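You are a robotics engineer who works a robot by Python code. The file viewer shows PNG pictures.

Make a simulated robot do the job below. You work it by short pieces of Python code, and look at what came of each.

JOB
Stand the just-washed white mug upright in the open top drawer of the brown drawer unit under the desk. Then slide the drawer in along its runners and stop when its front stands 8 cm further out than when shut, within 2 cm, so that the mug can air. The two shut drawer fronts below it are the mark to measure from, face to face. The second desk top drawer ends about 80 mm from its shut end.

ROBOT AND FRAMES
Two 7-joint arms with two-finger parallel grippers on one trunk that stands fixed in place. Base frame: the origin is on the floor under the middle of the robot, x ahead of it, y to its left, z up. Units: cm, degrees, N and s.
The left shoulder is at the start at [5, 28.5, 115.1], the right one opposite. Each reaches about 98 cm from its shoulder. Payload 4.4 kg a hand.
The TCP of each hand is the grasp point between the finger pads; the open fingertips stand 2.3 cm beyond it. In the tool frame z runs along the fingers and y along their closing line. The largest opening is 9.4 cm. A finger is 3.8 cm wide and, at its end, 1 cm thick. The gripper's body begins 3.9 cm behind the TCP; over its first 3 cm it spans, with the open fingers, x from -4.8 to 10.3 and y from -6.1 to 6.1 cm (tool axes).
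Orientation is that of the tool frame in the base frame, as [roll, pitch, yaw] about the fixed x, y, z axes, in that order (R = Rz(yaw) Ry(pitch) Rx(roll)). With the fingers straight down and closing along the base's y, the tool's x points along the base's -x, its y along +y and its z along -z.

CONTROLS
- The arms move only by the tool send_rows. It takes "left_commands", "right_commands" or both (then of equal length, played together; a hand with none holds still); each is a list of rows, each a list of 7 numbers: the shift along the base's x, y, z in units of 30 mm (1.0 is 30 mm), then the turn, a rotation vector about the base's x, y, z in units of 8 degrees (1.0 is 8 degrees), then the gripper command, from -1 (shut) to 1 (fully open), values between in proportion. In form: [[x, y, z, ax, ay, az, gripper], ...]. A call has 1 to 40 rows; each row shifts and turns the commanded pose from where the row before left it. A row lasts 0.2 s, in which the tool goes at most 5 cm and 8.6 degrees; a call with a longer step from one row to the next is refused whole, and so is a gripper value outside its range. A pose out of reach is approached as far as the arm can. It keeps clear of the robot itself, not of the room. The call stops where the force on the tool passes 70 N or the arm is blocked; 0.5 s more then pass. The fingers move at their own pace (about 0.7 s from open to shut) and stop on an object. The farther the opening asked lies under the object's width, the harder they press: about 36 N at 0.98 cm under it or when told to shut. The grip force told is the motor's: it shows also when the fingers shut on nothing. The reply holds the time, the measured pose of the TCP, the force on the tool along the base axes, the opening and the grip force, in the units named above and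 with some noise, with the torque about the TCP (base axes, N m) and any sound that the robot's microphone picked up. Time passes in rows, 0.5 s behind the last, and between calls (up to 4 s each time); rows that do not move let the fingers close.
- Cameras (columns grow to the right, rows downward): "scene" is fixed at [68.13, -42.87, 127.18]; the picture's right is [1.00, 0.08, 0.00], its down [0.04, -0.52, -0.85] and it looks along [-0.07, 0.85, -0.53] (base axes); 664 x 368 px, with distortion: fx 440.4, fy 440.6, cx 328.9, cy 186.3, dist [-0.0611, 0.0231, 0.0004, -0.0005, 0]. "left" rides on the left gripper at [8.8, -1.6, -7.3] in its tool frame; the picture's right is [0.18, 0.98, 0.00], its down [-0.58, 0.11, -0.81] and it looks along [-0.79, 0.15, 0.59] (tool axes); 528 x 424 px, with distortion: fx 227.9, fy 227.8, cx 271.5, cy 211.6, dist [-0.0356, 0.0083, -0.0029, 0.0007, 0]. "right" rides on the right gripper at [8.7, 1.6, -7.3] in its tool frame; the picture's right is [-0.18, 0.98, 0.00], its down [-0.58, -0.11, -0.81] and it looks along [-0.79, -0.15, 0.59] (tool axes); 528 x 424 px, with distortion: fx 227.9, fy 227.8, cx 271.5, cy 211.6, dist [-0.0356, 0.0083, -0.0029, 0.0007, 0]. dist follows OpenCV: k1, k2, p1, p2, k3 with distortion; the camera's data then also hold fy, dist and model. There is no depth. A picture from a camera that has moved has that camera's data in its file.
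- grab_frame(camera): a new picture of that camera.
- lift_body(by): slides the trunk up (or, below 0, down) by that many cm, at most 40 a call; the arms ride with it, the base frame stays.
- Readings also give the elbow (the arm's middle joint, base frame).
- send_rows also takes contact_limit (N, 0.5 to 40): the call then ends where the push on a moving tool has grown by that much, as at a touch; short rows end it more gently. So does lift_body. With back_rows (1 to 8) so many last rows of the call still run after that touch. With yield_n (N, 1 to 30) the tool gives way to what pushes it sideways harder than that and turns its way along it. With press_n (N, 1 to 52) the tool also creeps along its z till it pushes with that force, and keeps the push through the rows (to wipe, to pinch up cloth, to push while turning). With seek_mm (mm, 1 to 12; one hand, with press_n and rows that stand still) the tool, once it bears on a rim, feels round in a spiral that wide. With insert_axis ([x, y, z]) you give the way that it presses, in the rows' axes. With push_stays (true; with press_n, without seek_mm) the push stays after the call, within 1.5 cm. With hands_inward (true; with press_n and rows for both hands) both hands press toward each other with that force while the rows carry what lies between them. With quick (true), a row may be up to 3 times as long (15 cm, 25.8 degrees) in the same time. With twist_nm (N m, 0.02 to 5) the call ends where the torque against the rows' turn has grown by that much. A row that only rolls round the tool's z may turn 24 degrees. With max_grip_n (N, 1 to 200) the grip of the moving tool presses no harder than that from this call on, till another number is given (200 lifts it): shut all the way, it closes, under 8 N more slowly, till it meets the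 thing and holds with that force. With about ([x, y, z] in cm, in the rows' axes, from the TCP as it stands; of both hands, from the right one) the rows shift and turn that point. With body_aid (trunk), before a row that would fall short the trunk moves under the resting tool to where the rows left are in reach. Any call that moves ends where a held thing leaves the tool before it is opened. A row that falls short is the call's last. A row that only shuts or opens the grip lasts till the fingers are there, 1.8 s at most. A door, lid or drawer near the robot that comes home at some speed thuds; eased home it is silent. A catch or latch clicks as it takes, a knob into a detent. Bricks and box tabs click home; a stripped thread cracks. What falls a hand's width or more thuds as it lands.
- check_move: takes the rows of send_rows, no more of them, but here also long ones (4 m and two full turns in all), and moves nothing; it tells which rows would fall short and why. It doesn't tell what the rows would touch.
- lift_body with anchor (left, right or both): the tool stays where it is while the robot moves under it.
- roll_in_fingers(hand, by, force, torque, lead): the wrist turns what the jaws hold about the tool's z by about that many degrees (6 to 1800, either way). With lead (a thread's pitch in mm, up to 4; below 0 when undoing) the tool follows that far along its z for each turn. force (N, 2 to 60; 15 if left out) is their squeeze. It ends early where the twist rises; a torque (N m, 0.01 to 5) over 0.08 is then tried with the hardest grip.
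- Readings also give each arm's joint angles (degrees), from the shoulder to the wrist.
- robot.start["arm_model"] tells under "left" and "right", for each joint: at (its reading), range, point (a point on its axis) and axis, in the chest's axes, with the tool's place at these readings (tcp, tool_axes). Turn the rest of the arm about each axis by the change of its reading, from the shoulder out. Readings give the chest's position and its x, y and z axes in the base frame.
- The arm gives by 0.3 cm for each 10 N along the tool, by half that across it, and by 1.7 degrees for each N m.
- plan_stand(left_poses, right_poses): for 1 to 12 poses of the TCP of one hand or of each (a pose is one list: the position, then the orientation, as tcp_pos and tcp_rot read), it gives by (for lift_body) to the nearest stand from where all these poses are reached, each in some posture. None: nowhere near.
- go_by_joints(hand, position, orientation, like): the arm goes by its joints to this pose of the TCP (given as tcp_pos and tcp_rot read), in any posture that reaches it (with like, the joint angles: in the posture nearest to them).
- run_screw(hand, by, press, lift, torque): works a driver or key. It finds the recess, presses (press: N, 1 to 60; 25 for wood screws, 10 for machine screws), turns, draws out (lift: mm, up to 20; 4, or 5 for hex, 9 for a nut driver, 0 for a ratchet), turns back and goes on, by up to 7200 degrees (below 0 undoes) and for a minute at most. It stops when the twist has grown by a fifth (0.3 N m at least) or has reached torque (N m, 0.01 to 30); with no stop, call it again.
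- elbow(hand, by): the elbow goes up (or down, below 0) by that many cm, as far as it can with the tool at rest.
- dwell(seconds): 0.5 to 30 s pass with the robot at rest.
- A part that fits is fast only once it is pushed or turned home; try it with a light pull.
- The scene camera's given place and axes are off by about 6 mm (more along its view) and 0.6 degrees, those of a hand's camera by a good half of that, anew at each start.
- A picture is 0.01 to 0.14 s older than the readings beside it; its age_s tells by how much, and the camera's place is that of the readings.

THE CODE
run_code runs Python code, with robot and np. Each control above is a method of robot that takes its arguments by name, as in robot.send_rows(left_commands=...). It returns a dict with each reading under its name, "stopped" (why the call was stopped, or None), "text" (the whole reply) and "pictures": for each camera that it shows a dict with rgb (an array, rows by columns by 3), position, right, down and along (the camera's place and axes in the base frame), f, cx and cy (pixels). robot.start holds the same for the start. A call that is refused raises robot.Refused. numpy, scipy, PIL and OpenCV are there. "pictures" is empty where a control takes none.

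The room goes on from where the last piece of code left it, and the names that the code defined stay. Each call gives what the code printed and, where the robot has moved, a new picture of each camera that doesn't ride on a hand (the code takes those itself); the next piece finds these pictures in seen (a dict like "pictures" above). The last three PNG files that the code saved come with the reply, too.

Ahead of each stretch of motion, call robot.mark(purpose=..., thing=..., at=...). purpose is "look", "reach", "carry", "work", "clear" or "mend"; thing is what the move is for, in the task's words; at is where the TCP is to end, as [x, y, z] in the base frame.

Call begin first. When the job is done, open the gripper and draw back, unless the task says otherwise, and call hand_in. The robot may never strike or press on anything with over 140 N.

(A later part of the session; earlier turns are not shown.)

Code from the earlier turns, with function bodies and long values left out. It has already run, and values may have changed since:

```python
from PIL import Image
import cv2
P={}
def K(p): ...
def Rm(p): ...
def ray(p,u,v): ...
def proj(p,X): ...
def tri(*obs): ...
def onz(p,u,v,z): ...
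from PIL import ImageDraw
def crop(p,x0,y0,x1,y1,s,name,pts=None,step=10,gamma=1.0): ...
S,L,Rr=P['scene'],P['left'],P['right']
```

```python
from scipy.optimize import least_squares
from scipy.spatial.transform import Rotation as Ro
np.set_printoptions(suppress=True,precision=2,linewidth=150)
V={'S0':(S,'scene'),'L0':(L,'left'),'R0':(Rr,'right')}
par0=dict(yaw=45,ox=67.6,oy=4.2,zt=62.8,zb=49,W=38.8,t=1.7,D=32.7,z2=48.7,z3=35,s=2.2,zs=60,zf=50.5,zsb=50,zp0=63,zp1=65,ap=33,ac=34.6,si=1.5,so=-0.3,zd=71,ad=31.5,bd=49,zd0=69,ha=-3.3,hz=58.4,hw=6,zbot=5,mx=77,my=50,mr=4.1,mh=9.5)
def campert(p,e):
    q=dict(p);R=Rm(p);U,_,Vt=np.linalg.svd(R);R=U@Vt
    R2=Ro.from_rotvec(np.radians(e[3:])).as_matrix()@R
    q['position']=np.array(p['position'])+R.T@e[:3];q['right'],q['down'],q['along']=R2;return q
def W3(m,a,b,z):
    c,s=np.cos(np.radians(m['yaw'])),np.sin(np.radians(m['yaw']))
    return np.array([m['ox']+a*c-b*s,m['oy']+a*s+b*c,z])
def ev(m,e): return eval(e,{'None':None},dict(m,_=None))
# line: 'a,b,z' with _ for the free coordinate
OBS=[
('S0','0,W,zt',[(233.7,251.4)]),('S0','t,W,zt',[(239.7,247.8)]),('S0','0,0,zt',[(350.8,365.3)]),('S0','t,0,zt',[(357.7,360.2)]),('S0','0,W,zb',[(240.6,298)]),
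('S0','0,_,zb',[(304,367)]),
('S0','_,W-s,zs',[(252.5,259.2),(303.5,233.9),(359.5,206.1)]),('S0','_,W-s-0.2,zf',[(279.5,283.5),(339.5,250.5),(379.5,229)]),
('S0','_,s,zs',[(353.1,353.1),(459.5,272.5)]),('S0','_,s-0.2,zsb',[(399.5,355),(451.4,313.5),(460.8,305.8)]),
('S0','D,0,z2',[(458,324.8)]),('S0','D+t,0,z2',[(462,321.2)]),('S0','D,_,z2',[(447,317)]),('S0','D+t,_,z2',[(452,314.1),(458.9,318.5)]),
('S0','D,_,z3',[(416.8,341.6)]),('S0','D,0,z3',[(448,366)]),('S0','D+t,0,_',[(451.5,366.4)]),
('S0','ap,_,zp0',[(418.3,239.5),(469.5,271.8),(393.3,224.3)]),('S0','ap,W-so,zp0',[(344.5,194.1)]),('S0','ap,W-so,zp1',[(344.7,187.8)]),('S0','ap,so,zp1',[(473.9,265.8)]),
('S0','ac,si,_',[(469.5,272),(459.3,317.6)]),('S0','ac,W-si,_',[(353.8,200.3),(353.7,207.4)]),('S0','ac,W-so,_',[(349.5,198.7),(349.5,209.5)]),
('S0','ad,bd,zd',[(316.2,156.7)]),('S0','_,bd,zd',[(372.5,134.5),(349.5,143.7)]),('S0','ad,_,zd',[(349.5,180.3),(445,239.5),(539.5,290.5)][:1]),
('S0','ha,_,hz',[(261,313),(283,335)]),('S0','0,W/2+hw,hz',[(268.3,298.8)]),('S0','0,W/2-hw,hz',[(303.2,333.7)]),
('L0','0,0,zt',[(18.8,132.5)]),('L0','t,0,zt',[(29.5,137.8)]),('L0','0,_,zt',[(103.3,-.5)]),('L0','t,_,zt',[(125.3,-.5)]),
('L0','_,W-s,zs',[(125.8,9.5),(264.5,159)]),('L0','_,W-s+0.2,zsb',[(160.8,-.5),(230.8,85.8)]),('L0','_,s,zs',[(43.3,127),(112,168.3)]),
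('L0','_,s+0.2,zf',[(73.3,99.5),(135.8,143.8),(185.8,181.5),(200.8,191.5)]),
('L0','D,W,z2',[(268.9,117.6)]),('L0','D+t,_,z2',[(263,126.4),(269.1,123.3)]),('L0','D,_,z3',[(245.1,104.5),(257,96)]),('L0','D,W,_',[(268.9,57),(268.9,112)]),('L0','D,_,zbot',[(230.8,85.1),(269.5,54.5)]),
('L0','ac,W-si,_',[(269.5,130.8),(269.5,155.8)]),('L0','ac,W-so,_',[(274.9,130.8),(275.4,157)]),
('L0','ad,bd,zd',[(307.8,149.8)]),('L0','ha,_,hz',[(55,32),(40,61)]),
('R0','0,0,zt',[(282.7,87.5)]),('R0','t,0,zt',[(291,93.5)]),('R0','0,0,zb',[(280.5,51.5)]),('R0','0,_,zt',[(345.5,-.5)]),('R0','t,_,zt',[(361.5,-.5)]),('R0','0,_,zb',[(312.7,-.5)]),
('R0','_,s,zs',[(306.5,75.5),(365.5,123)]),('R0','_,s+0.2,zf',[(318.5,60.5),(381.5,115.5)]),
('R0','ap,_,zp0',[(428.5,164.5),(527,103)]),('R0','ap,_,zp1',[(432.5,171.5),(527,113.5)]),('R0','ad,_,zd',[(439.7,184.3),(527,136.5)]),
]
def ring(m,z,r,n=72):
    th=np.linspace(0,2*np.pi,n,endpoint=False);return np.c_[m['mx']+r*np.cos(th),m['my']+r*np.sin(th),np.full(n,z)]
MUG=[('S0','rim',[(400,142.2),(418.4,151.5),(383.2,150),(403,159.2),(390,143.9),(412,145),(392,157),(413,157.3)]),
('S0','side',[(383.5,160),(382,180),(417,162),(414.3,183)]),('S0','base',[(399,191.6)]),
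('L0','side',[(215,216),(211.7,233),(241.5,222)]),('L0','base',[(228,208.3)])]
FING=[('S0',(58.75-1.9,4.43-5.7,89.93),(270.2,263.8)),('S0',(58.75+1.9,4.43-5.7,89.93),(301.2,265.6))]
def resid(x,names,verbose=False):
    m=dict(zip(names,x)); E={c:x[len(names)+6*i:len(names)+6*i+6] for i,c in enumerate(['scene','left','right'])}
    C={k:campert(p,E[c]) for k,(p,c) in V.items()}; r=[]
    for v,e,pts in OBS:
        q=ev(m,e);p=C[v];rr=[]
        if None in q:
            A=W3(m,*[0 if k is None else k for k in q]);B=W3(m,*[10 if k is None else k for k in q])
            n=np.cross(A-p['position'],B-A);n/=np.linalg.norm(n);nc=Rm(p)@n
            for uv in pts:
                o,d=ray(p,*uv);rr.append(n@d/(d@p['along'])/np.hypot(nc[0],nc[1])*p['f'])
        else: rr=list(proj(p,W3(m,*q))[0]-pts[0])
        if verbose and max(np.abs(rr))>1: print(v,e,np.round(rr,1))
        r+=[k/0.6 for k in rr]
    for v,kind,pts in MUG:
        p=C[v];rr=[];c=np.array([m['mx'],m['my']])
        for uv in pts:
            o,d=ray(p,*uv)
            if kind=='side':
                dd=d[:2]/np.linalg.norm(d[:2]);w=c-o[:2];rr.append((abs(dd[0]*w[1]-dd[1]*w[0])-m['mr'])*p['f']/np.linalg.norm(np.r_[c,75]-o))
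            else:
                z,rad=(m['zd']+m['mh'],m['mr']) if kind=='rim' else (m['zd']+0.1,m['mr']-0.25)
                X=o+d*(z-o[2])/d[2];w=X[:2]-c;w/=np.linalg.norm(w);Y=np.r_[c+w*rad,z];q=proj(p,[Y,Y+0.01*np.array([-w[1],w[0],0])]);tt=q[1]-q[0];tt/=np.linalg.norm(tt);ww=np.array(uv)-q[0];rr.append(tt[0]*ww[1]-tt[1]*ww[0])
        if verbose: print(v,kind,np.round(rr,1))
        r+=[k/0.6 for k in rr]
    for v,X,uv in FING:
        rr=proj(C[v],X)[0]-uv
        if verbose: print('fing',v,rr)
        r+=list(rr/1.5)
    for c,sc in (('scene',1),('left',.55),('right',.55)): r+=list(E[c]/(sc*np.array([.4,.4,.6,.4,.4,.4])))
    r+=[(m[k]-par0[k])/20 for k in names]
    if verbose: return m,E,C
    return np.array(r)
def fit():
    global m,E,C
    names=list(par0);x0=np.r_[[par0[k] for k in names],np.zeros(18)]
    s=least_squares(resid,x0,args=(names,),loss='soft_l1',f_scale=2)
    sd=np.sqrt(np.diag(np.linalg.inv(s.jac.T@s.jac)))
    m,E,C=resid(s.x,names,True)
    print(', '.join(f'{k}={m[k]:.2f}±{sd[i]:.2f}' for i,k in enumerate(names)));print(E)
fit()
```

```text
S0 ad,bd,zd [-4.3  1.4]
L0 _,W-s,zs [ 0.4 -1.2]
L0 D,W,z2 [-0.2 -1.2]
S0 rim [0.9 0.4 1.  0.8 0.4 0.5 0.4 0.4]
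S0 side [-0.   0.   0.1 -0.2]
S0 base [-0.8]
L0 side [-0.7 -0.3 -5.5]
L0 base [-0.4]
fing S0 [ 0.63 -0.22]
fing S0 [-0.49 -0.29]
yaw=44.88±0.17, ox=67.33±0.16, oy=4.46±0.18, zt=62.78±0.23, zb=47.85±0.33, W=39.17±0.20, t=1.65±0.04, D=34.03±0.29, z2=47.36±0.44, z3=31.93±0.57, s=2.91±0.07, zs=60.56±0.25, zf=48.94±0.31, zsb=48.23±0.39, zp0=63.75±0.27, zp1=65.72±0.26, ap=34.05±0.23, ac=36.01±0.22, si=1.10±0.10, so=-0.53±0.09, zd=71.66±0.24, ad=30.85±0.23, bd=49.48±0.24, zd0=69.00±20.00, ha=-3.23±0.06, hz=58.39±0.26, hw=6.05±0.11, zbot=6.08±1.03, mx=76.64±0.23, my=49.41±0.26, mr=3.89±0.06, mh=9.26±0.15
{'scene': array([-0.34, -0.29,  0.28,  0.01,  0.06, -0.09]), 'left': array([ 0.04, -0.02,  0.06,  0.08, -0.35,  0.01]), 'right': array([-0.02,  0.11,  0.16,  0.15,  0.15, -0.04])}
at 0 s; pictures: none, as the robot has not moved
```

```python
MUG[3]=('L0','side',[(215,216),(211.7,233),(246.8,222)])
OBS=[o for o in OBS if not(o[0]=='S0' and o[1]=='ad,bd,zd')]
fit()
h=tri((C['S0'],372.5,160),(C['L0'],244,225));print(h,np.degrees(np.arctan2(h[0][1]-m['my'],h[0][0]-m['mx'])))
h=tri((C['S0'],381,172),(C['L0'],238,216.5));print(h,np.degrees(np.arctan2(h[0][1]-m['my'],h[0][0]-m['mx'])))
pts=np.r_[ring(m,m['zd'],m['mr']),ring(m,m['zd']+m['mh'],m['mr'])]
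crop(S,350,125,440,205,12,'a.png',pts=proj(C['S0'],pts))
crop(L,190,190,280,250,12,'b.png',pts=proj(C['L0'],pts))
def Rtool(xdir,tilt=0):
    # fingers down, tool x along xdir (deg); tilt about tool x
    c,s=np.cos(np.radians(xdir)),np.sin(np.radians(xdir))
    x=np.array([c,s,0]);z=np.array([0,0,-1.]);R=np.c_[x,np.cross(z,x),z]
    return Ro.from_rotvec(-x*np.radians(tilt))*Ro.from_matrix(R)
def rpy(R): return R.as_euler('xyz',degrees=True)
print(Rtool(135,50).as_matrix())
poses=[list(np.r_[m['mx'],m['my'],88,rpy(Rtool(160))]),list(np.r_[m['mx'],m['my'],78.5,rpy(Rtool(160))]),
 list(np.r_[W3(m,12,19.6,56),rpy(Rtool(135))]),list(np.r_[W3(m,-4,19.6,59),rpy(Rtool(135,55))]),list(np.r_[W3(m,22,19.6,59),rpy(Rtool(135,55))])]
print(np.array(poses));print(robot.plan_stand(left_poses=poses)['text'])
```

```text
L0 _,W-s,zs [ 0.4 -1.3]
L0 D,W,z2 [-0.2 -1.2]
S0 rim [0.8 0.2 0.7 0.7 0.3 0.5 0.3 0.3]
S0 side [-0.3 -0.2 -0.  -0.3]
S0 base [-0.5]
L0 side [-0.4 -0.1 -0.8]
L0 base [-0.1]
fing S0 [ 0.59 -0.1 ]
fing S0 [-0.53 -0.21]
yaw=44.86±0.17, ox=67.33±0.16, oy=4.45±0.18, zt=62.88±0.23, zb=48.01±0.33, W=39.16±0.20, t=1.65±0.04, D=33.96±0.29, z2=47.52±0.43, z3=32.14±0.56, s=2.89±0.07, zs=60.66±0.24, zf=49.06±0.31, zsb=48.39±0.39, zp0=63.81±0.27, zp1=65.77±0.26, ap=34.05±0.23, ac=36.01±0.22, si=1.12±0.10, so=-0.52±0.09, zd=71.78±0.24, ad=30.65±0.22, bd=49.54±0.24, zd0=69.00±20.00, ha=-3.22±0.06, hz=58.50±0.26, hw=6.04±0.11, zbot=6.39±1.03, mx=76.68±0.23, my=49.49±0.25, mr=3.94±0.05, mh=9.18±0.14
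{'scene': array([-0.36, -0.21,  0.26, -0.09,  0.03, -0.16]), 'left': array([ 0.05, -0.05,  0.04,  0.14, -0.32,  0.07]), 'right': array([-0.03,  0.13,  0.2 ,  0.17,  0.16, -0.07])}
(array([70.5 , 52.17, 77.17]), [np.float64(0.41), np.float64(0.41)]) 156.5449365029701
(array([72.51, 50.95, 74.24]), [np.float64(0.04), np.float64(0.04)]) 160.6849480481482
[[-0.71  0.45  0.54]
 [ 0.71  0.45  0.54]
 [ 0.    0.77 -0.64]]
[[  76.68   49.49   88.   -180.      0.    160.  ]
 [  76.68   49.49   78.5  -180.      0.    160.  ]
 [  62.01   26.8    56.    180.      0.    135.  ]
 [  50.67   15.52   59.    125.      0.    135.  ]
 [  69.1    33.86   59.    125.      0.    135.  ]]
by: -10.0
at 0 s; pictures: scene, a.png, b.png
```

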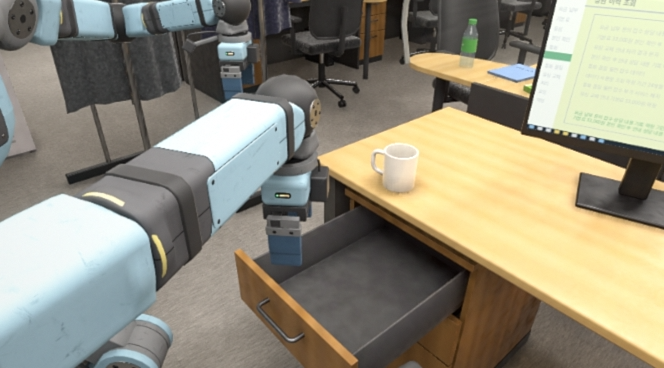

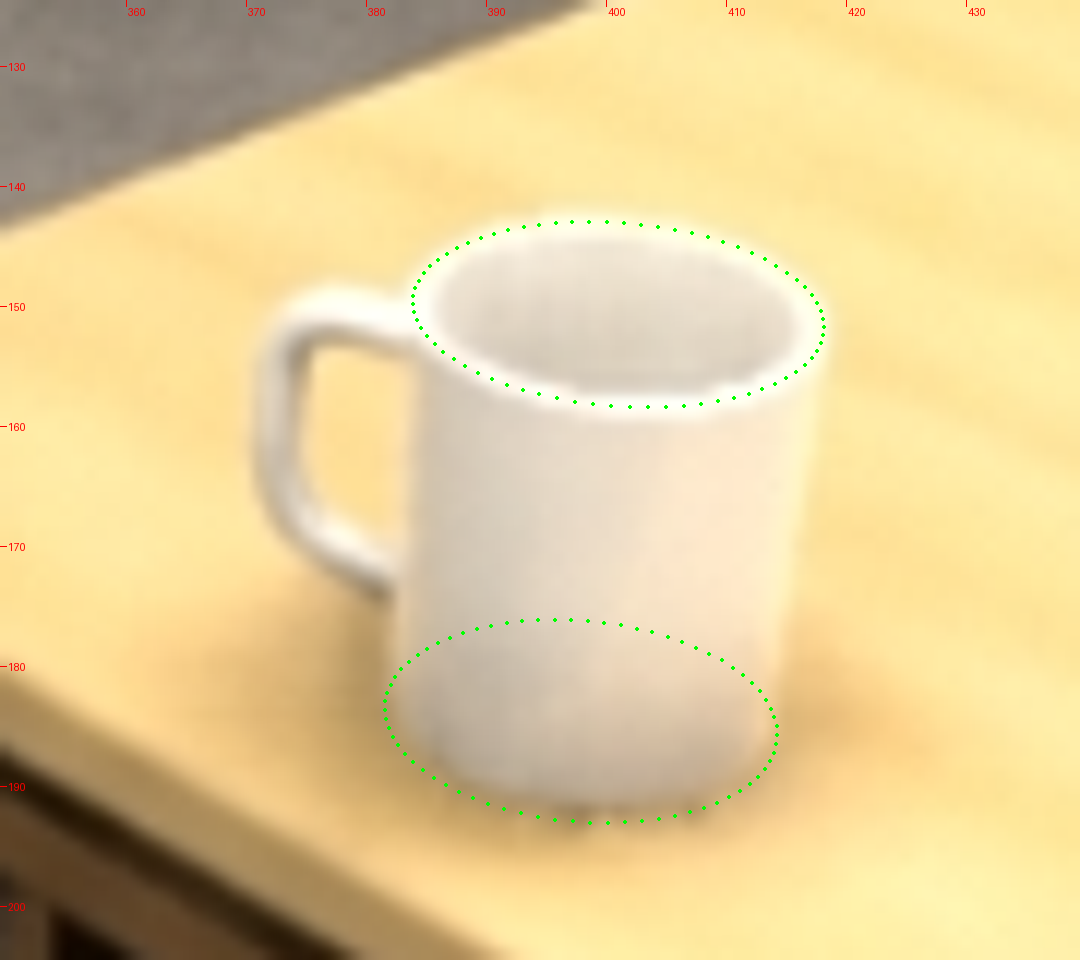

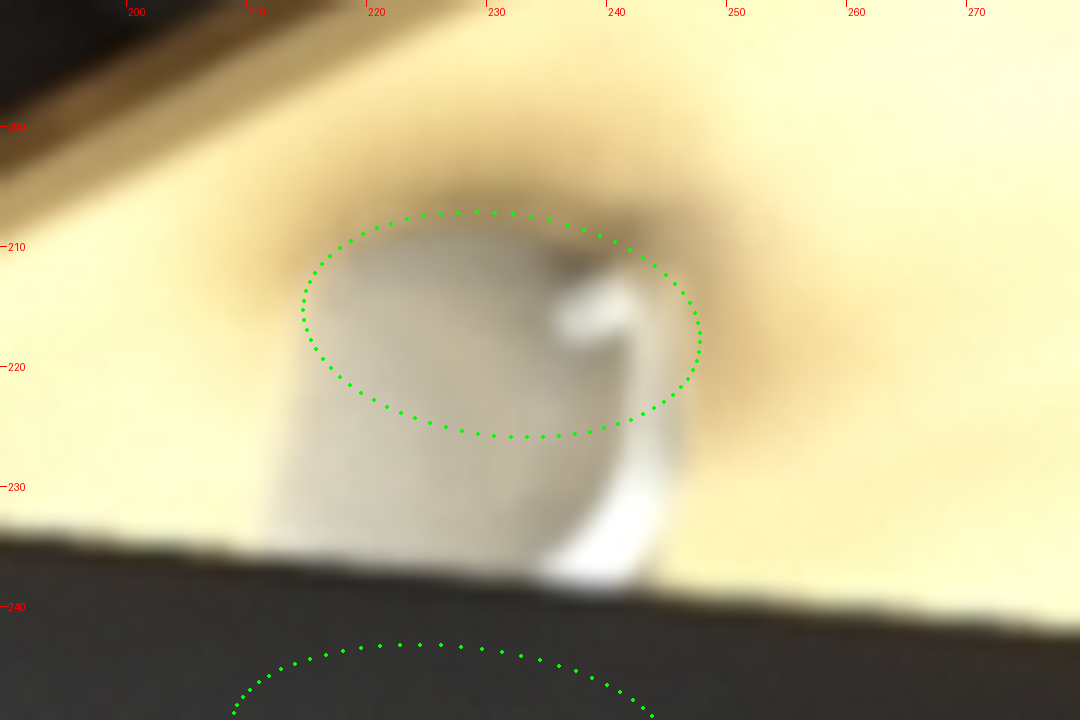

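```python
for p in poses: print(np.array(p),robot.plan_stand(left_poses=[p])['text'])
def st():
    r=robot.grab_frame(camera='left');return r
r=robot.start
def pose(r): return np.array(r['left_tcp_pos']),Ro.from_euler('xyz',r['left_tcp_rot'],degrees=True)
def longrows(p,R,wps):
    rows=[]
    for q,Q,g in wps:
        rows.append([*((np.array(q)-p)/3),*((Q*R.inv()).as_rotvec(degrees=True)/8),g]);p,R=np.array(q),Q
    return [[float(k) for k in row] for row in rows]
for tilt in (55,35):
    wps=[([m['mx'],m['my'],86],Rtool(160),1),([m['mx'],m['my'],78.5],Rtool(160),1),([m['mx'],m['my'],84],Rtool(160),1),
     (W3(m,12,19.6,80),Rtool(135),1),(W3(m,12,19.6,56),Rtool(135),1),(W3(m,12,19.6,69),Rtool(135),1),(W3(m,-8,19.6,68),Rtool(135,tilt),1),(W3(m,-4,19.6,59),Rtool(135,tilt),1),(W3(m,10,19.6,59),Rtool(135,tilt),1),(W3(m,22,19.6,59),Rtool(135,tilt),1)]
    c=robot.check_move(left_commands=longrows(*pose(r),wps));print(tilt,c['text'])
print(c.keys())
```

```text
[  76.68   49.49   88.   -180.      0.    160.  ] by: -10.0
[  76.68   49.49   78.5  -180.      0.    160.  ] by: -20.0
[ 62.01  26.8   56.   180.     0.   135.  ] by: -10.0
[ 50.67  15.52  59.   125.     0.   135.  ] by: 0.0
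[ 69.1   33.86  59.   125.     0.   135.  ] by: -10.0
55 every row is in reach
35 every row is in reach
dict_keys(['stopped', 'text', 'every row is in reach', 'pictures'])
at 0 s; pictures: scene
```

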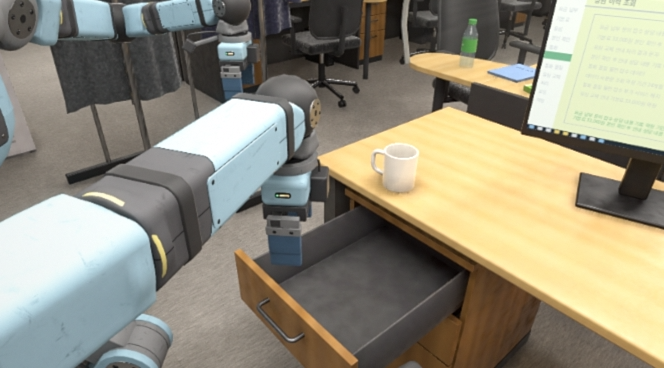

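```python
from scipy.spatial.transform import Slerp
from scipy.special import comb
def bez(ctrl,n=400):
    ctrl=np.array(ctrl,float);k=len(ctrl)-1;t=np.linspace(0,1,n)[:,None]
    return sum(comb(k,i)*t**i*(1-t)**(k-i)*ctrl[i] for i in range(k+1))
def ease(n,ramp=0.35):
    t=(np.arange(2000)+.5)/2000;v=np.minimum(1,np.minimum(t,1-t)/ramp);v=np.sin(v*np.pi/2);s=np.r_[0,np.cumsum(v)];s/=s[-1]
    return np.interp(np.linspace(0,1,n+1),np.linspace(0,1,2001),s)
def sm(x): x=np.clip(x,0,1);return x*x*(3-2*x)
def mkrows(path,R0,R1,n,g0,g1=None,rwin=(0,1),gwin=(0,1),ramp=0.35):
    g1=g0 if g1 is None else g1
    d=np.r_[0,np.cumsum(np.linalg.norm(np.diff(path,axis=0),axis=1))];s=ease(n,ramp)
    Pp=np.c_[[np.interp(s*d[-1],d,path[:,i]) for i in range(3)]].T
    rv=(R1*R0.inv()).as_rotvec(degrees=True);f=s if rwin==(0,1) else sm((s-rwin[0])/(rwin[1]-rwin[0]))
    g=g0+(g1-g0)*np.clip((s-gwin[0])/(gwin[1]-gwin[0]),0,1)
    rows=np.c_[np.diff(Pp,axis=0)/3,np.outer(np.diff(f),rv)/8,g[1:]]
    print('len',round(d[-1],1),'max step',np.linalg.norm(rows[:,:3],axis=1).max()*3,np.linalg.norm(rows[:,3:6],axis=1).max()*8)
    return rows.tolist(),Pp
def snap(c,name,s=2):
    p=robot.grab_frame(camera=c)['pictures'][c];im=Image.fromarray(p['rgb']);im.resize((im.width*s,im.height*s),Image.LANCZOS).save(name);return p
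p0,R0=pose(robot.start);T=np.array([m['mx'],m['my'],86.0])
rows,Pp=mkrows(bez([p0,[62,50.5,95.5],T+[-1,0,7],T]),R0,Rtool(158),14,1)
print(robot.check_move(left_commands=rows)['text'])
robot.mark(purpose='reach',thing='white mug',at=[float(T[0]),float(T[1]),78.6])
r=robot.send_rows(left_commands=rows);print(r['text'])
L1=snap('left','l1.png');S1=snap('scene','s1.png')
q=campert(L1,E['left'])
crop(L1,130,0,410,230,4,'a.png',pts=proj(q,np.r_[ring(m,m['zd'],m['mr']),ring(m,m['zd']+m['mh'],m['mr'])]),step=20,gamma=1.5)
```

```text
len 40.4 max step 3.8733281469238285 2.107528283226163
every row is in reach
time_s: 3.4
left_tcp_pos: [76.85, 49.49, 86.16]
left_tcp_rot: [179.9, -0.3, 158.0]
left_wrist_force: [0.2, 0.9, 0.2]
left_torque: [0.0, 0.02, 0.01]
left_gripper_width: 9.41
left_gripper_force: 0.1
left_joint angles: [62.8, 35.3, -47.3, 50.6, 56.5, -94.7, -16.5]
left_elbow: [36.55, 51.88, 100.01]
right_tcp_pos: [58.76, 4.43, 92.23]
right_tcp_rot: [-179.9, -0.1, 179.9]
right_wrist_force: [0.3, 1.1, 0.0]
right_torque: [-0.03, -0.01, -0.01]
right_gripper_width: 9.42
right_gripper_force: 0.1
right_joint angles: [81.9, 9.7, -88.8, 84.4, -97.9, 89.1, -105.3]
right_elbow: [46.42, -33.57, 109.46]
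left joints allow a turn about the tool's z of: [160.0, -200.0]
trunk travel left (down, up): [-23.1, 33.3]
chest position: [-0.06, 0.0, 115.23]
chest axes: [[1.0, 0.0, -0.0001], [0.0, 1.0, 0.0], [0.0001, 0.0, 1.0]]
at 3 s; pictures: scene, l1.png, s1.png, a.png
```

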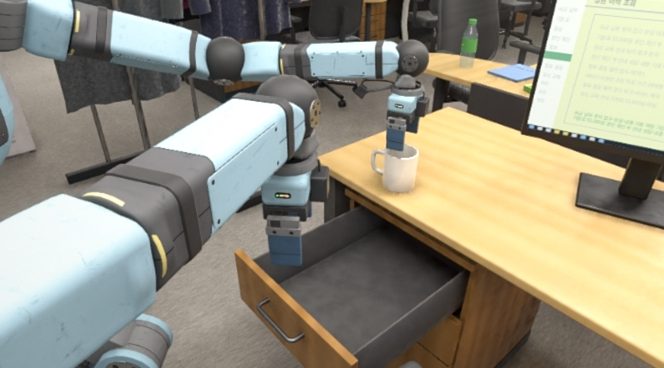

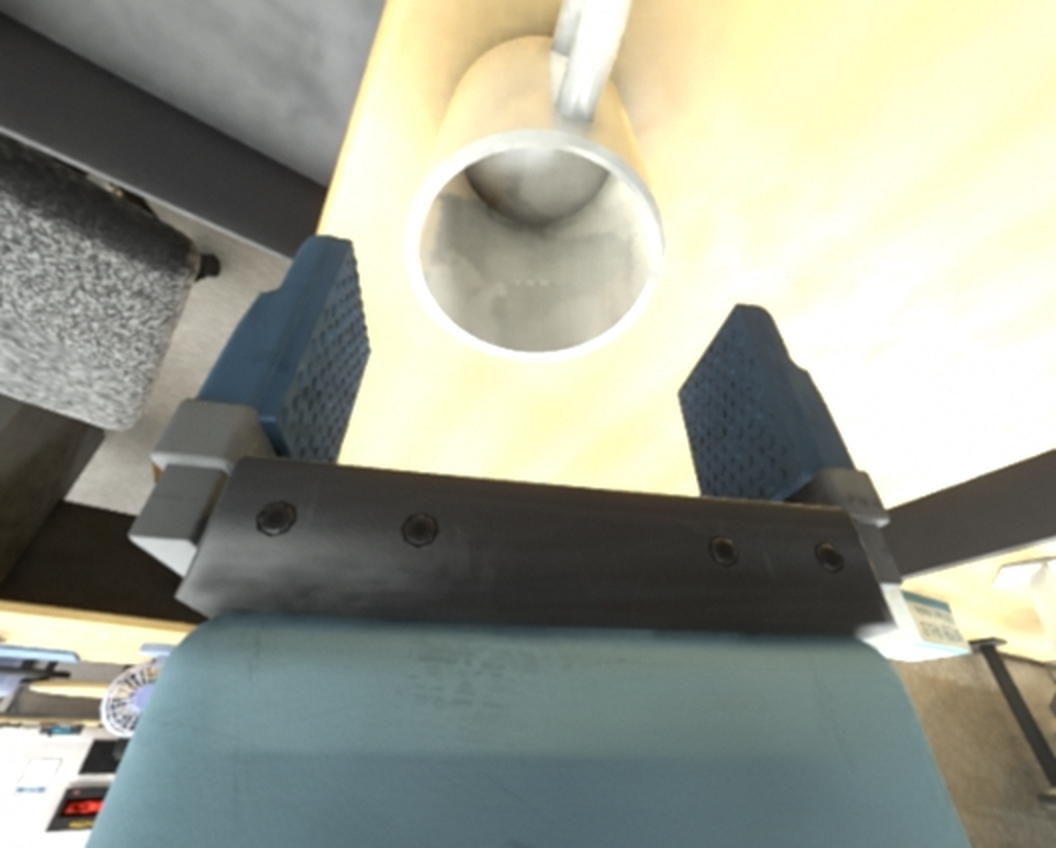

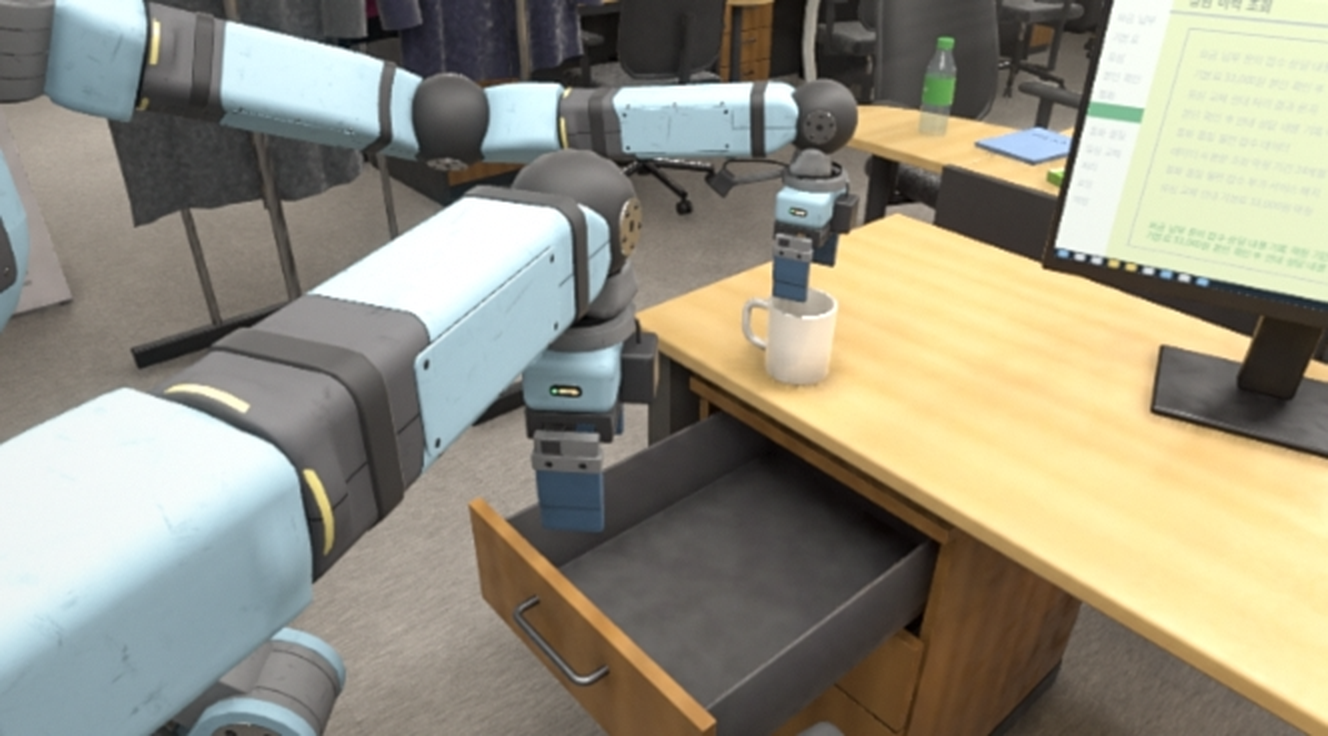

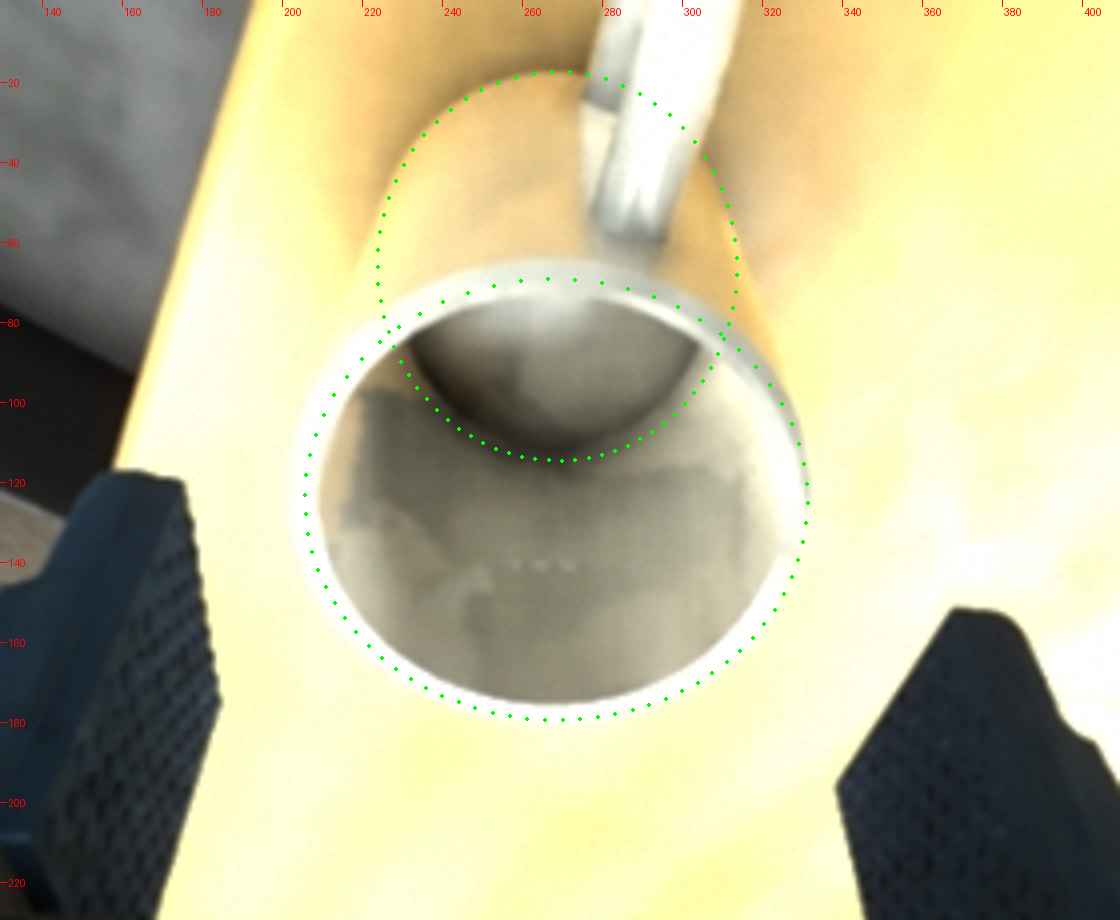

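```python
V['L1']=(L1,'left')
MUG.append(('L1','rim',[(202.2,122),(267,64.5),(331.8,120),(267,180),(221.5,81),(314,81),(220,163),(314,163)]))
MUG.append(('L1','base',[(266,17.3),(245,24.8),(233,36.5)]))
fit()
p,R=pose(r)
for sx in (1,-1):
    for sy in (-1,1): print(sx,sy,proj(C['L1'],p+R.apply([sx*1.9,sy*4.7,2.3])))
print('mug in tool',R.inv().apply(np.array([m['mx'],m['my'],m['zd']+m['mh']])-p))
```

```text
L0 _,W-s,zs [ 0.5 -1.2]
L0 D,W,z2 [-0.2 -1.2]
S0 rim [ 0.6  0.1  0.4  0.8 -0.   0.2  0.4  0.4]
S0 side [-0.6 -0.5 -0.1 -0.4]
S0 base [-0.6]
L0 side [-0.7 -0.4 -1. ]
L0 base [-0.]
L1 rim [-0.3 -0.  -0.8  0.1 -0.3  0.9  1.   0. ]
L1 base [ 0.4 -0.1  0.1]
fing S0 [0.73 0.32]
fing S0 [-0.21  0.25]
yaw=44.83±0.16, ox=67.25±0.14, oy=4.56±0.15, zt=62.99±0.21, zb=48.18±0.31, W=39.05±0.19, t=1.64±0.04, D=33.66±0.22, z2=47.96±0.36, z3=32.71±0.47, s=2.91±0.07, zs=60.84±0.22, zf=49.31±0.28, zsb=48.71±0.34, zp0=64.04±0.25, zp1=65.98±0.24, ap=33.82±0.19, ac=35.75±0.17, si=1.14±0.09, so=-0.48±0.09, zd=71.97±0.21, ad=30.42±0.19, bd=49.35±0.21, zd0=69.00±20.00, ha=-3.21±0.06, hz=58.63±0.24, hw=6.03±0.11, zbot=7.17±0.93, mx=76.48±0.18, my=49.36±0.20, mr=3.97±0.04, mh=9.17±0.11
{'scene': array([-0.39, -0.13,  0.57, -0.17,  0.07, -0.1 ]), 'left': array([-0.02, -0.08,  0.21,  0.15, -0.24,  0.07]), 'right': array([ 0.04,  0.11,  0.18,  0.16,  0.13, -0.1 ])}
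1 -1 [[179.67 126.07]]
1 1 [[364.76 155.36]]
-1 -1 [[187.91 181.61]]
-1 1 [[335.52 199.89]]
mug in tool [ 0.27 -0.27  5.02]
at 3 s; pictures: none, as the robot has not moved
```

```python
def brief(r): print(r['stopped'],'|',*[f"{k}={r[k]}" for k in ['time_s','left_tcp_pos','left_tcp_rot','left_wrist_force','left_torque','left_gripper_width','left_gripper_force']])
p,R=pose(r);G=np.array([76.5,49.38,78.7])
rows,_=mkrows(bez([p,[G[0],G[1],84.5],G]),R,Rtool(158),7,1)
robot.mark(purpose='reach',thing='white mug',at=G.tolist())
r=robot.send_rows(left_commands=rows);brief(r)
if r['stopped'] is None and np.linalg.norm(r['left_wrist_force'])<4:
    r=robot.send_rows(left_commands=[[0,0,0,0,0,0,-1]]);print(r['text'])
L2=snap('left','l1.png');S2=snap('scene','s1.png')
```

```text
len 7.5 max step 1.4326854062000014 0.060586553153422866
None | time_s=5.1 left_tcp_pos=[76.41, 49.48, 78.51] left_tcp_rot=[179.6, 0.2, 158.1] left_wrist_force=[-0.2, 0.6, 0.1] left_torque=[-0.01, 0.0, -0.01] left_gripper_width=9.41 left_gripper_force=0.0
time_s: 6.3
left_tcp_pos: [76.36, 49.46, 78.65]
left_tcp_rot: [-179.9, 0.4, 158.0]
left_wrist_force: [-0.1, -0.5, -0.2]
left_mean force: [-0.11, -0.3, -0.33]
left_torque: [-0.04, -0.06, 0.01]
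left_gripper_width: 7.87
left_gripper_force: 35.9
left_joint angles: [58.8, 33.6, -48.6, 46.0, 56.5, -86.9, -18.3]
left_elbow: [36.24, 50.35, 97.77]
right_tcp_pos: [58.75, 4.43, 92.23]
right_tcp_rot: [-179.9, -0.1, 179.9]
right_wrist_force: [0.0, -0.1, 0.4]
right_mean force: [0.24, -0.09, -0.11]
right_torque: [-0.03, 0.0, 0.04]
right_gripper_width: 9.42
right_gripper_force: 0.1
right_joint angles: [81.9, 9.7, -88.8, 84.4, -98.0, 89.1, -105.3]
right_elbow: [46.42, -33.57, 109.46]
left joints allow a turn about the tool's z of: [150.0, -200.0]
trunk travel left (down, up): [-23.1, 33.3]
chest position: [-0.07, 0.0, 115.25]
chest axes: [[1.0, 0.0, 0.0], [0.0, 1.0, 0.0], [0.0, 0.0, 1.0]]
at 6 s; pictures: scene, l1.png, s1.png
```

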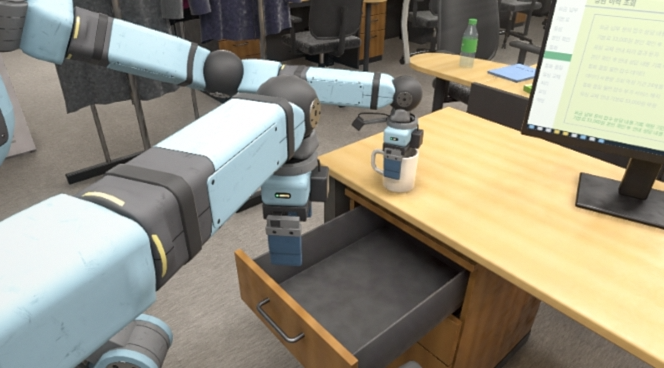

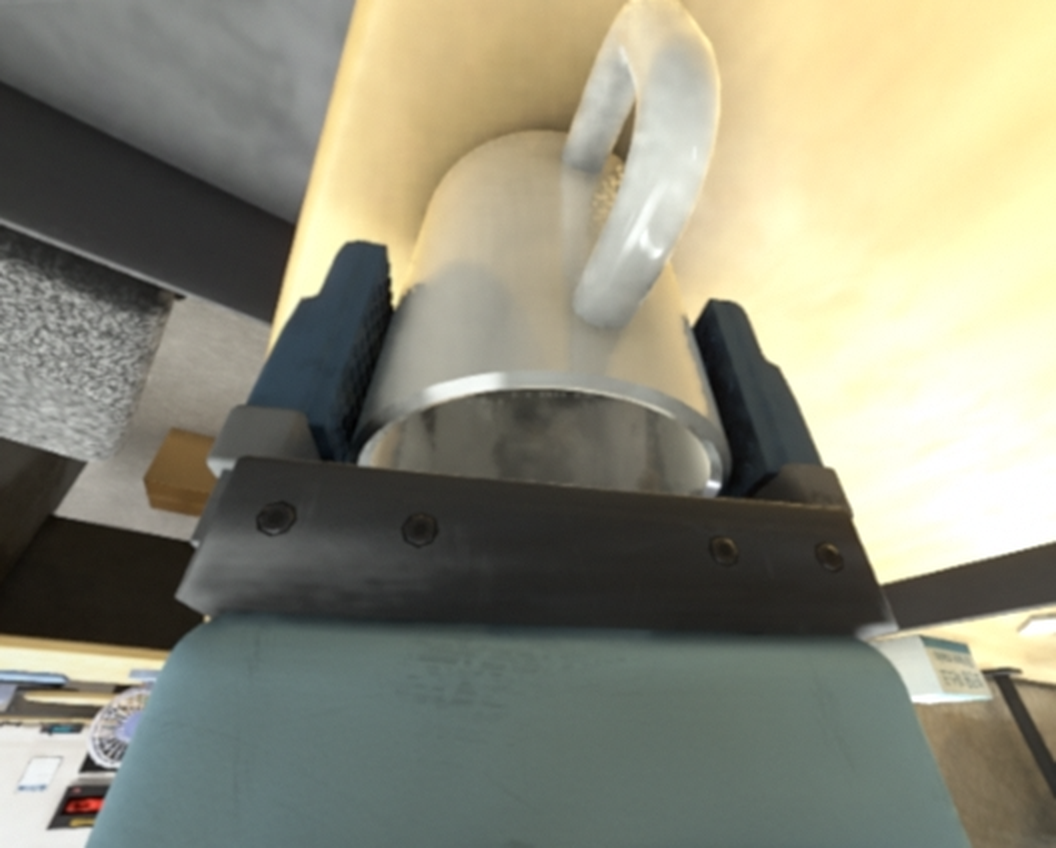

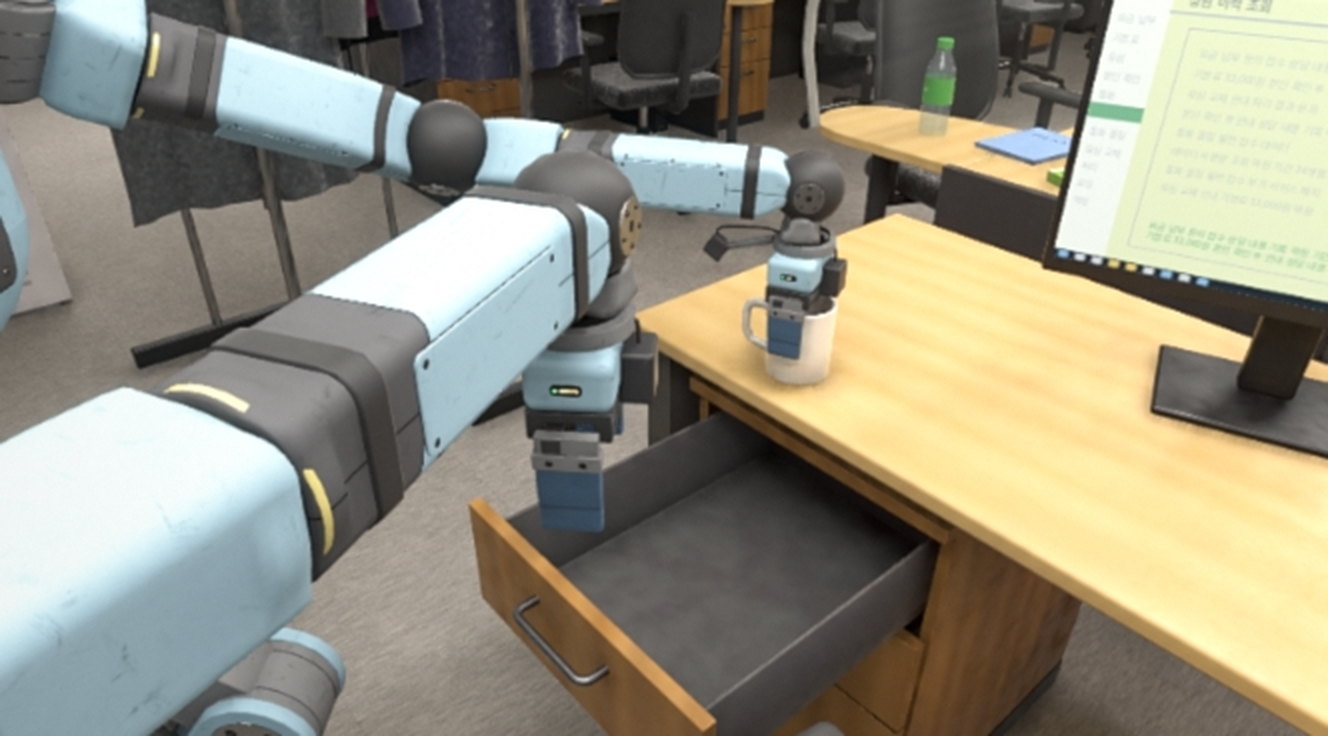

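```python
def AB(X):
    c,s=np.cos(np.radians(m['yaw'])),np.sin(np.radians(m['yaw']));X=np.atleast_2d(X);d=X[:,:2]-[m['ox'],m['oy']]
    return np.c_[d@[c,s],d@[-s,c],X[:,2]]
p,R=pose(r);hgt=p[2]-m['zd'];zp=m['zf']+hgt;print(hgt,zp)
Tm=W3(m,10.3,20,zp+1.3)
path=bez([p,p+[0,0,10],W3(m,12,20,92),W3(m,10.3,20,78),W3(m,10.3,20,70),Tm])
rows,Pp=mkrows(path,Rtool(158),Rtool(135),20,-1,rwin=(0.08,0.75))
ab=AB(Pp);print(ab)
ok=all(z>p[2]+1.5 for a,b,z in ab if 23<a<36.5)
c=robot.check_move(left_commands=rows);print(ok,c['text'])
if ok and 'every row' in c['text']:
    robot.mark(purpose='carry',thing='white mug',at=W3(m,10.3,20,zp).tolist())
    r=robot.send_rows(left_commands=rows);print(r['text'])
    L3=snap('left','l1.png');S3=snap('scene','s1.png');R3=snap('right','r1.png')
```

```text
6.6839762678401655 55.98957774266218
len 53.2 max step 3.5648791845267995 3.4339335950411676
[[38.12 25.43 78.65]
 [38.1  25.42 79.05]
 [37.86 25.37 80.2 ]
 [36.96 25.19 81.84]
 [35.15 24.81 83.54]
 [32.54 24.28 84.92]
 [29.36 23.64 85.78]
 [25.9  22.94 86.01]
 [22.44 22.25 85.53]
 [19.15 21.61 84.31]
 [16.24 21.05 82.34]
 [13.91 20.62 79.68]
 [12.26 20.32 76.54]
 [11.23 20.14 73.13]
 [10.66 20.05 69.64]
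 [10.41 20.01 66.29]
 [10.33 20.   63.28]
 [10.3  20.   60.76]
 [10.3  20.   58.86]
 [10.3  20.   57.69]
 [10.3  20.   57.29]]
True every row is in reach
time_s: 10.9
left_tcp_pos: [60.39, 26.22, 57.11]
left_tcp_rot: [179.8, 0.3, 135.1]
left_wrist_force: [-0.1, -0.1, -2.4]
left_torque: [0.03, 0.05, 0.03]
left_gripper_width: 7.85
left_gripper_force: 35.0
left_joint angles: [36.4, 28.4, -59.6, 70.3, 46.9, -74.2, -9.7]
left_elbow: [27.99, 46.97, 85.61]
right_tcp_pos: [58.77, 4.44, 92.21]
right_tcp_rot: [-179.9, -0.1, 179.9]
right_wrist_force: [0.2, -0.3, -0.6]
right_torque: [0.0, 0.01, 0.0]
right_gripper_width: 9.42
right_gripper_force: 0.0
right_joint angles: [81.9, 9.7, -88.8, 84.4, -97.9, 89.1, -105.3]
right_elbow: [46.42, -33.57, 109.46]
left joints allow a turn about the tool's z of: [170.0, -210.0]
trunk travel left (down, up): [-23.1, 33.3]
chest position: [-0.04, 0.01, 115.22]
chest axes: [[1.0, 0.0, -0.0003], [0.0, 1.0, -0.0002], [0.0003, 0.0002, 1.0]]
at 11 s; pictures: scene, l1.png, s1.png, r1.png
```

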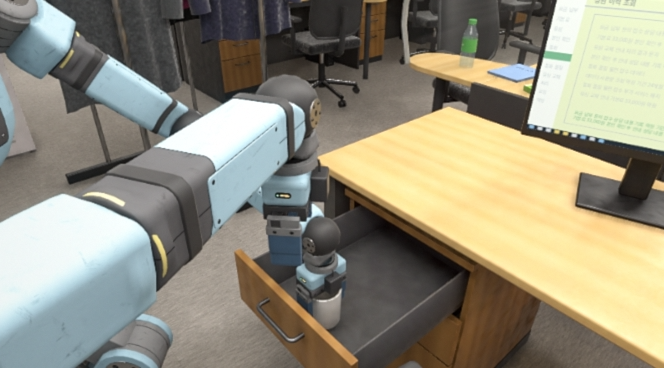

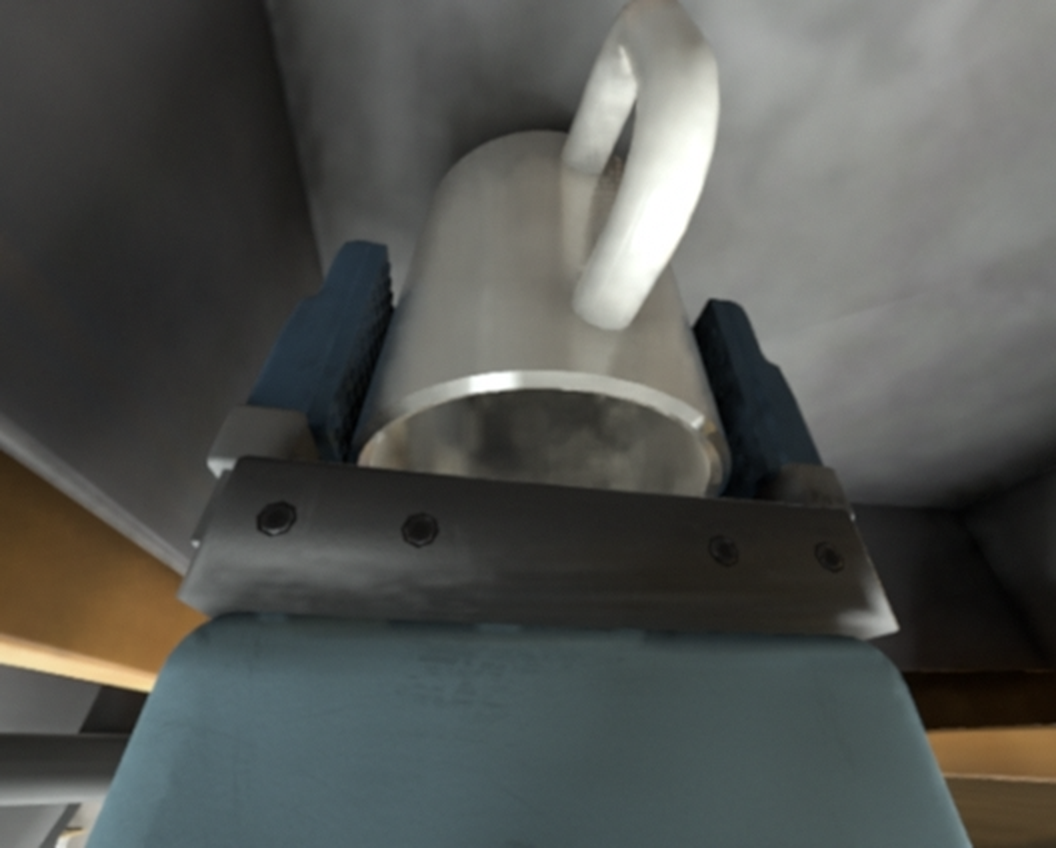

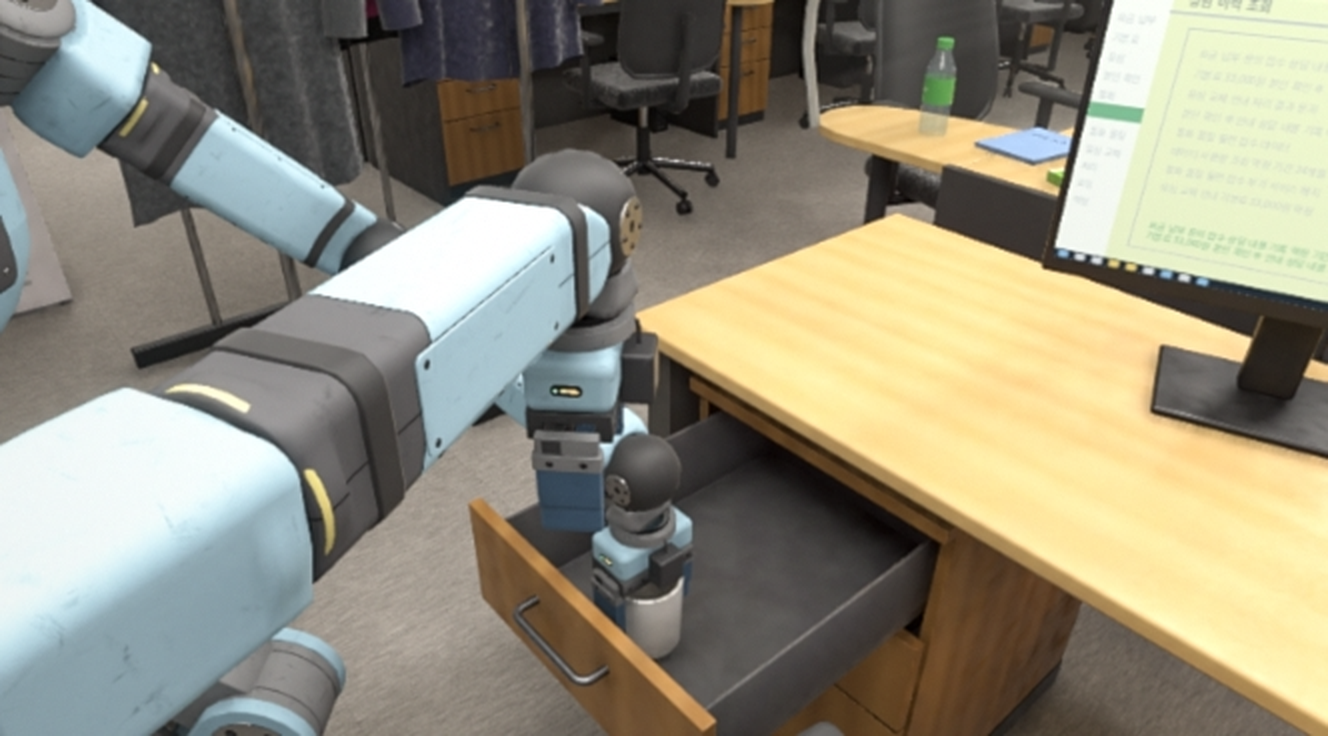

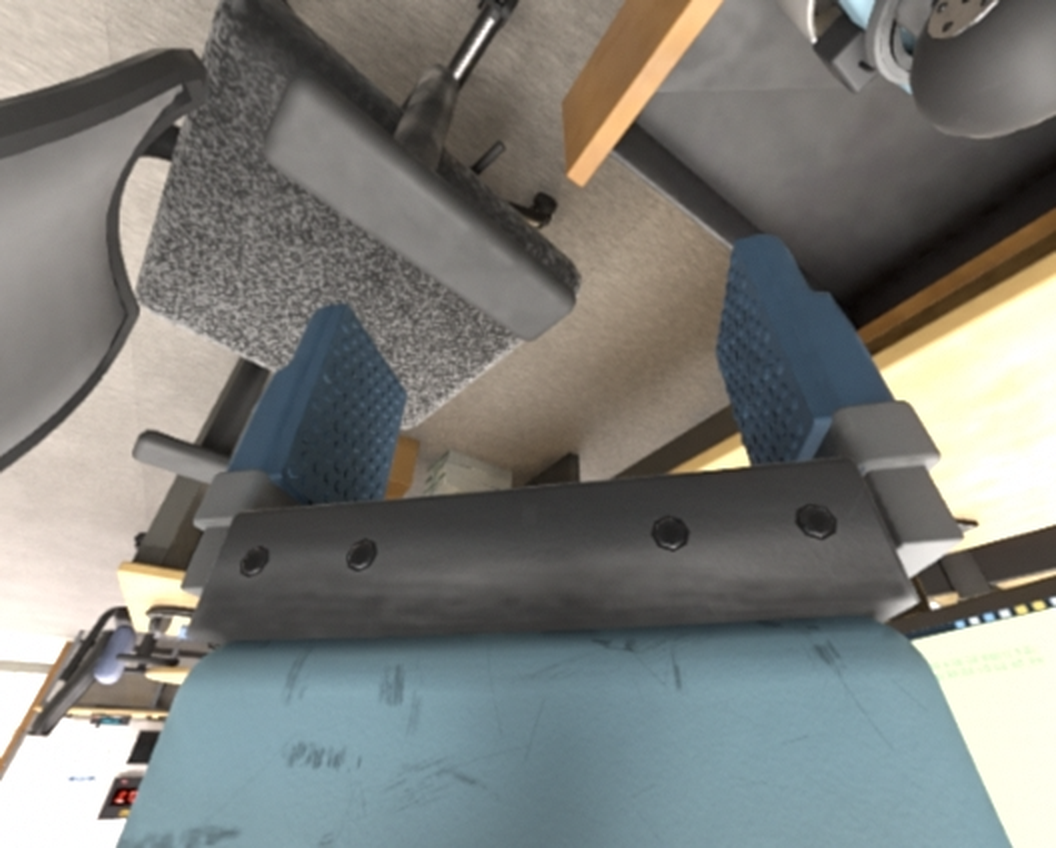

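```python
robot.mark(purpose='carry',thing='white mug',at=W3(m,10.3,20,zp).tolist())
r=robot.send_rows(left_commands=[[0,0,-0.25/3,0,0,0,-1]]*10,contact_limit=3);print(r['text'])
L4=snap('left','l1.png')
```

```text
time_s: 12.6
left_tcp_pos: [60.51, 26.01, 56.16]
left_tcp_rot: [179.7, 0.4, 135.2]
left_wrist_force: [-0.5, 0.4, -2.0]
left_torque: [-0.05, -0.01, -0.01]
left_gripper_width: 7.85
left_gripper_force: 35.8
left_joint angles: [36.2, 27.5, -59.7, 68.4, 46.6, -73.1, -10.3]
left_elbow: [28.32, 46.12, 85.2]
right_tcp_pos: [58.76, 4.44, 92.22]
right_tcp_rot: [-179.9, -0.1, 179.9]
right_wrist_force: [-0.6, 0.0, 0.3]
right_torque: [-0.02, -0.01, -0.01]
right_gripper_width: 9.42
right_gripper_force: 0.0
right_joint angles: [81.9, 9.7, -88.8, 84.4, -97.9, 89.1, -105.3]
right_elbow: [46.42, -33.57, 109.46]
left joints allow a turn about the tool's z of: [170.0, -210.0]
trunk travel left (down, up): [-23.1, 33.2]
chest position: [-0.06, 0.01, 115.22]
chest axes: [[1.0, 0.0, -0.0001], [0.0, 1.0, -0.0001], [0.0001, 0.0001, 1.0]]
stopped in row 6 (left hand): the force on the tool changed by as much as was asked; the commanded pose now lies on the row's line, as far along as the tool got
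at 13 s; pictures: scene, l1.png
```

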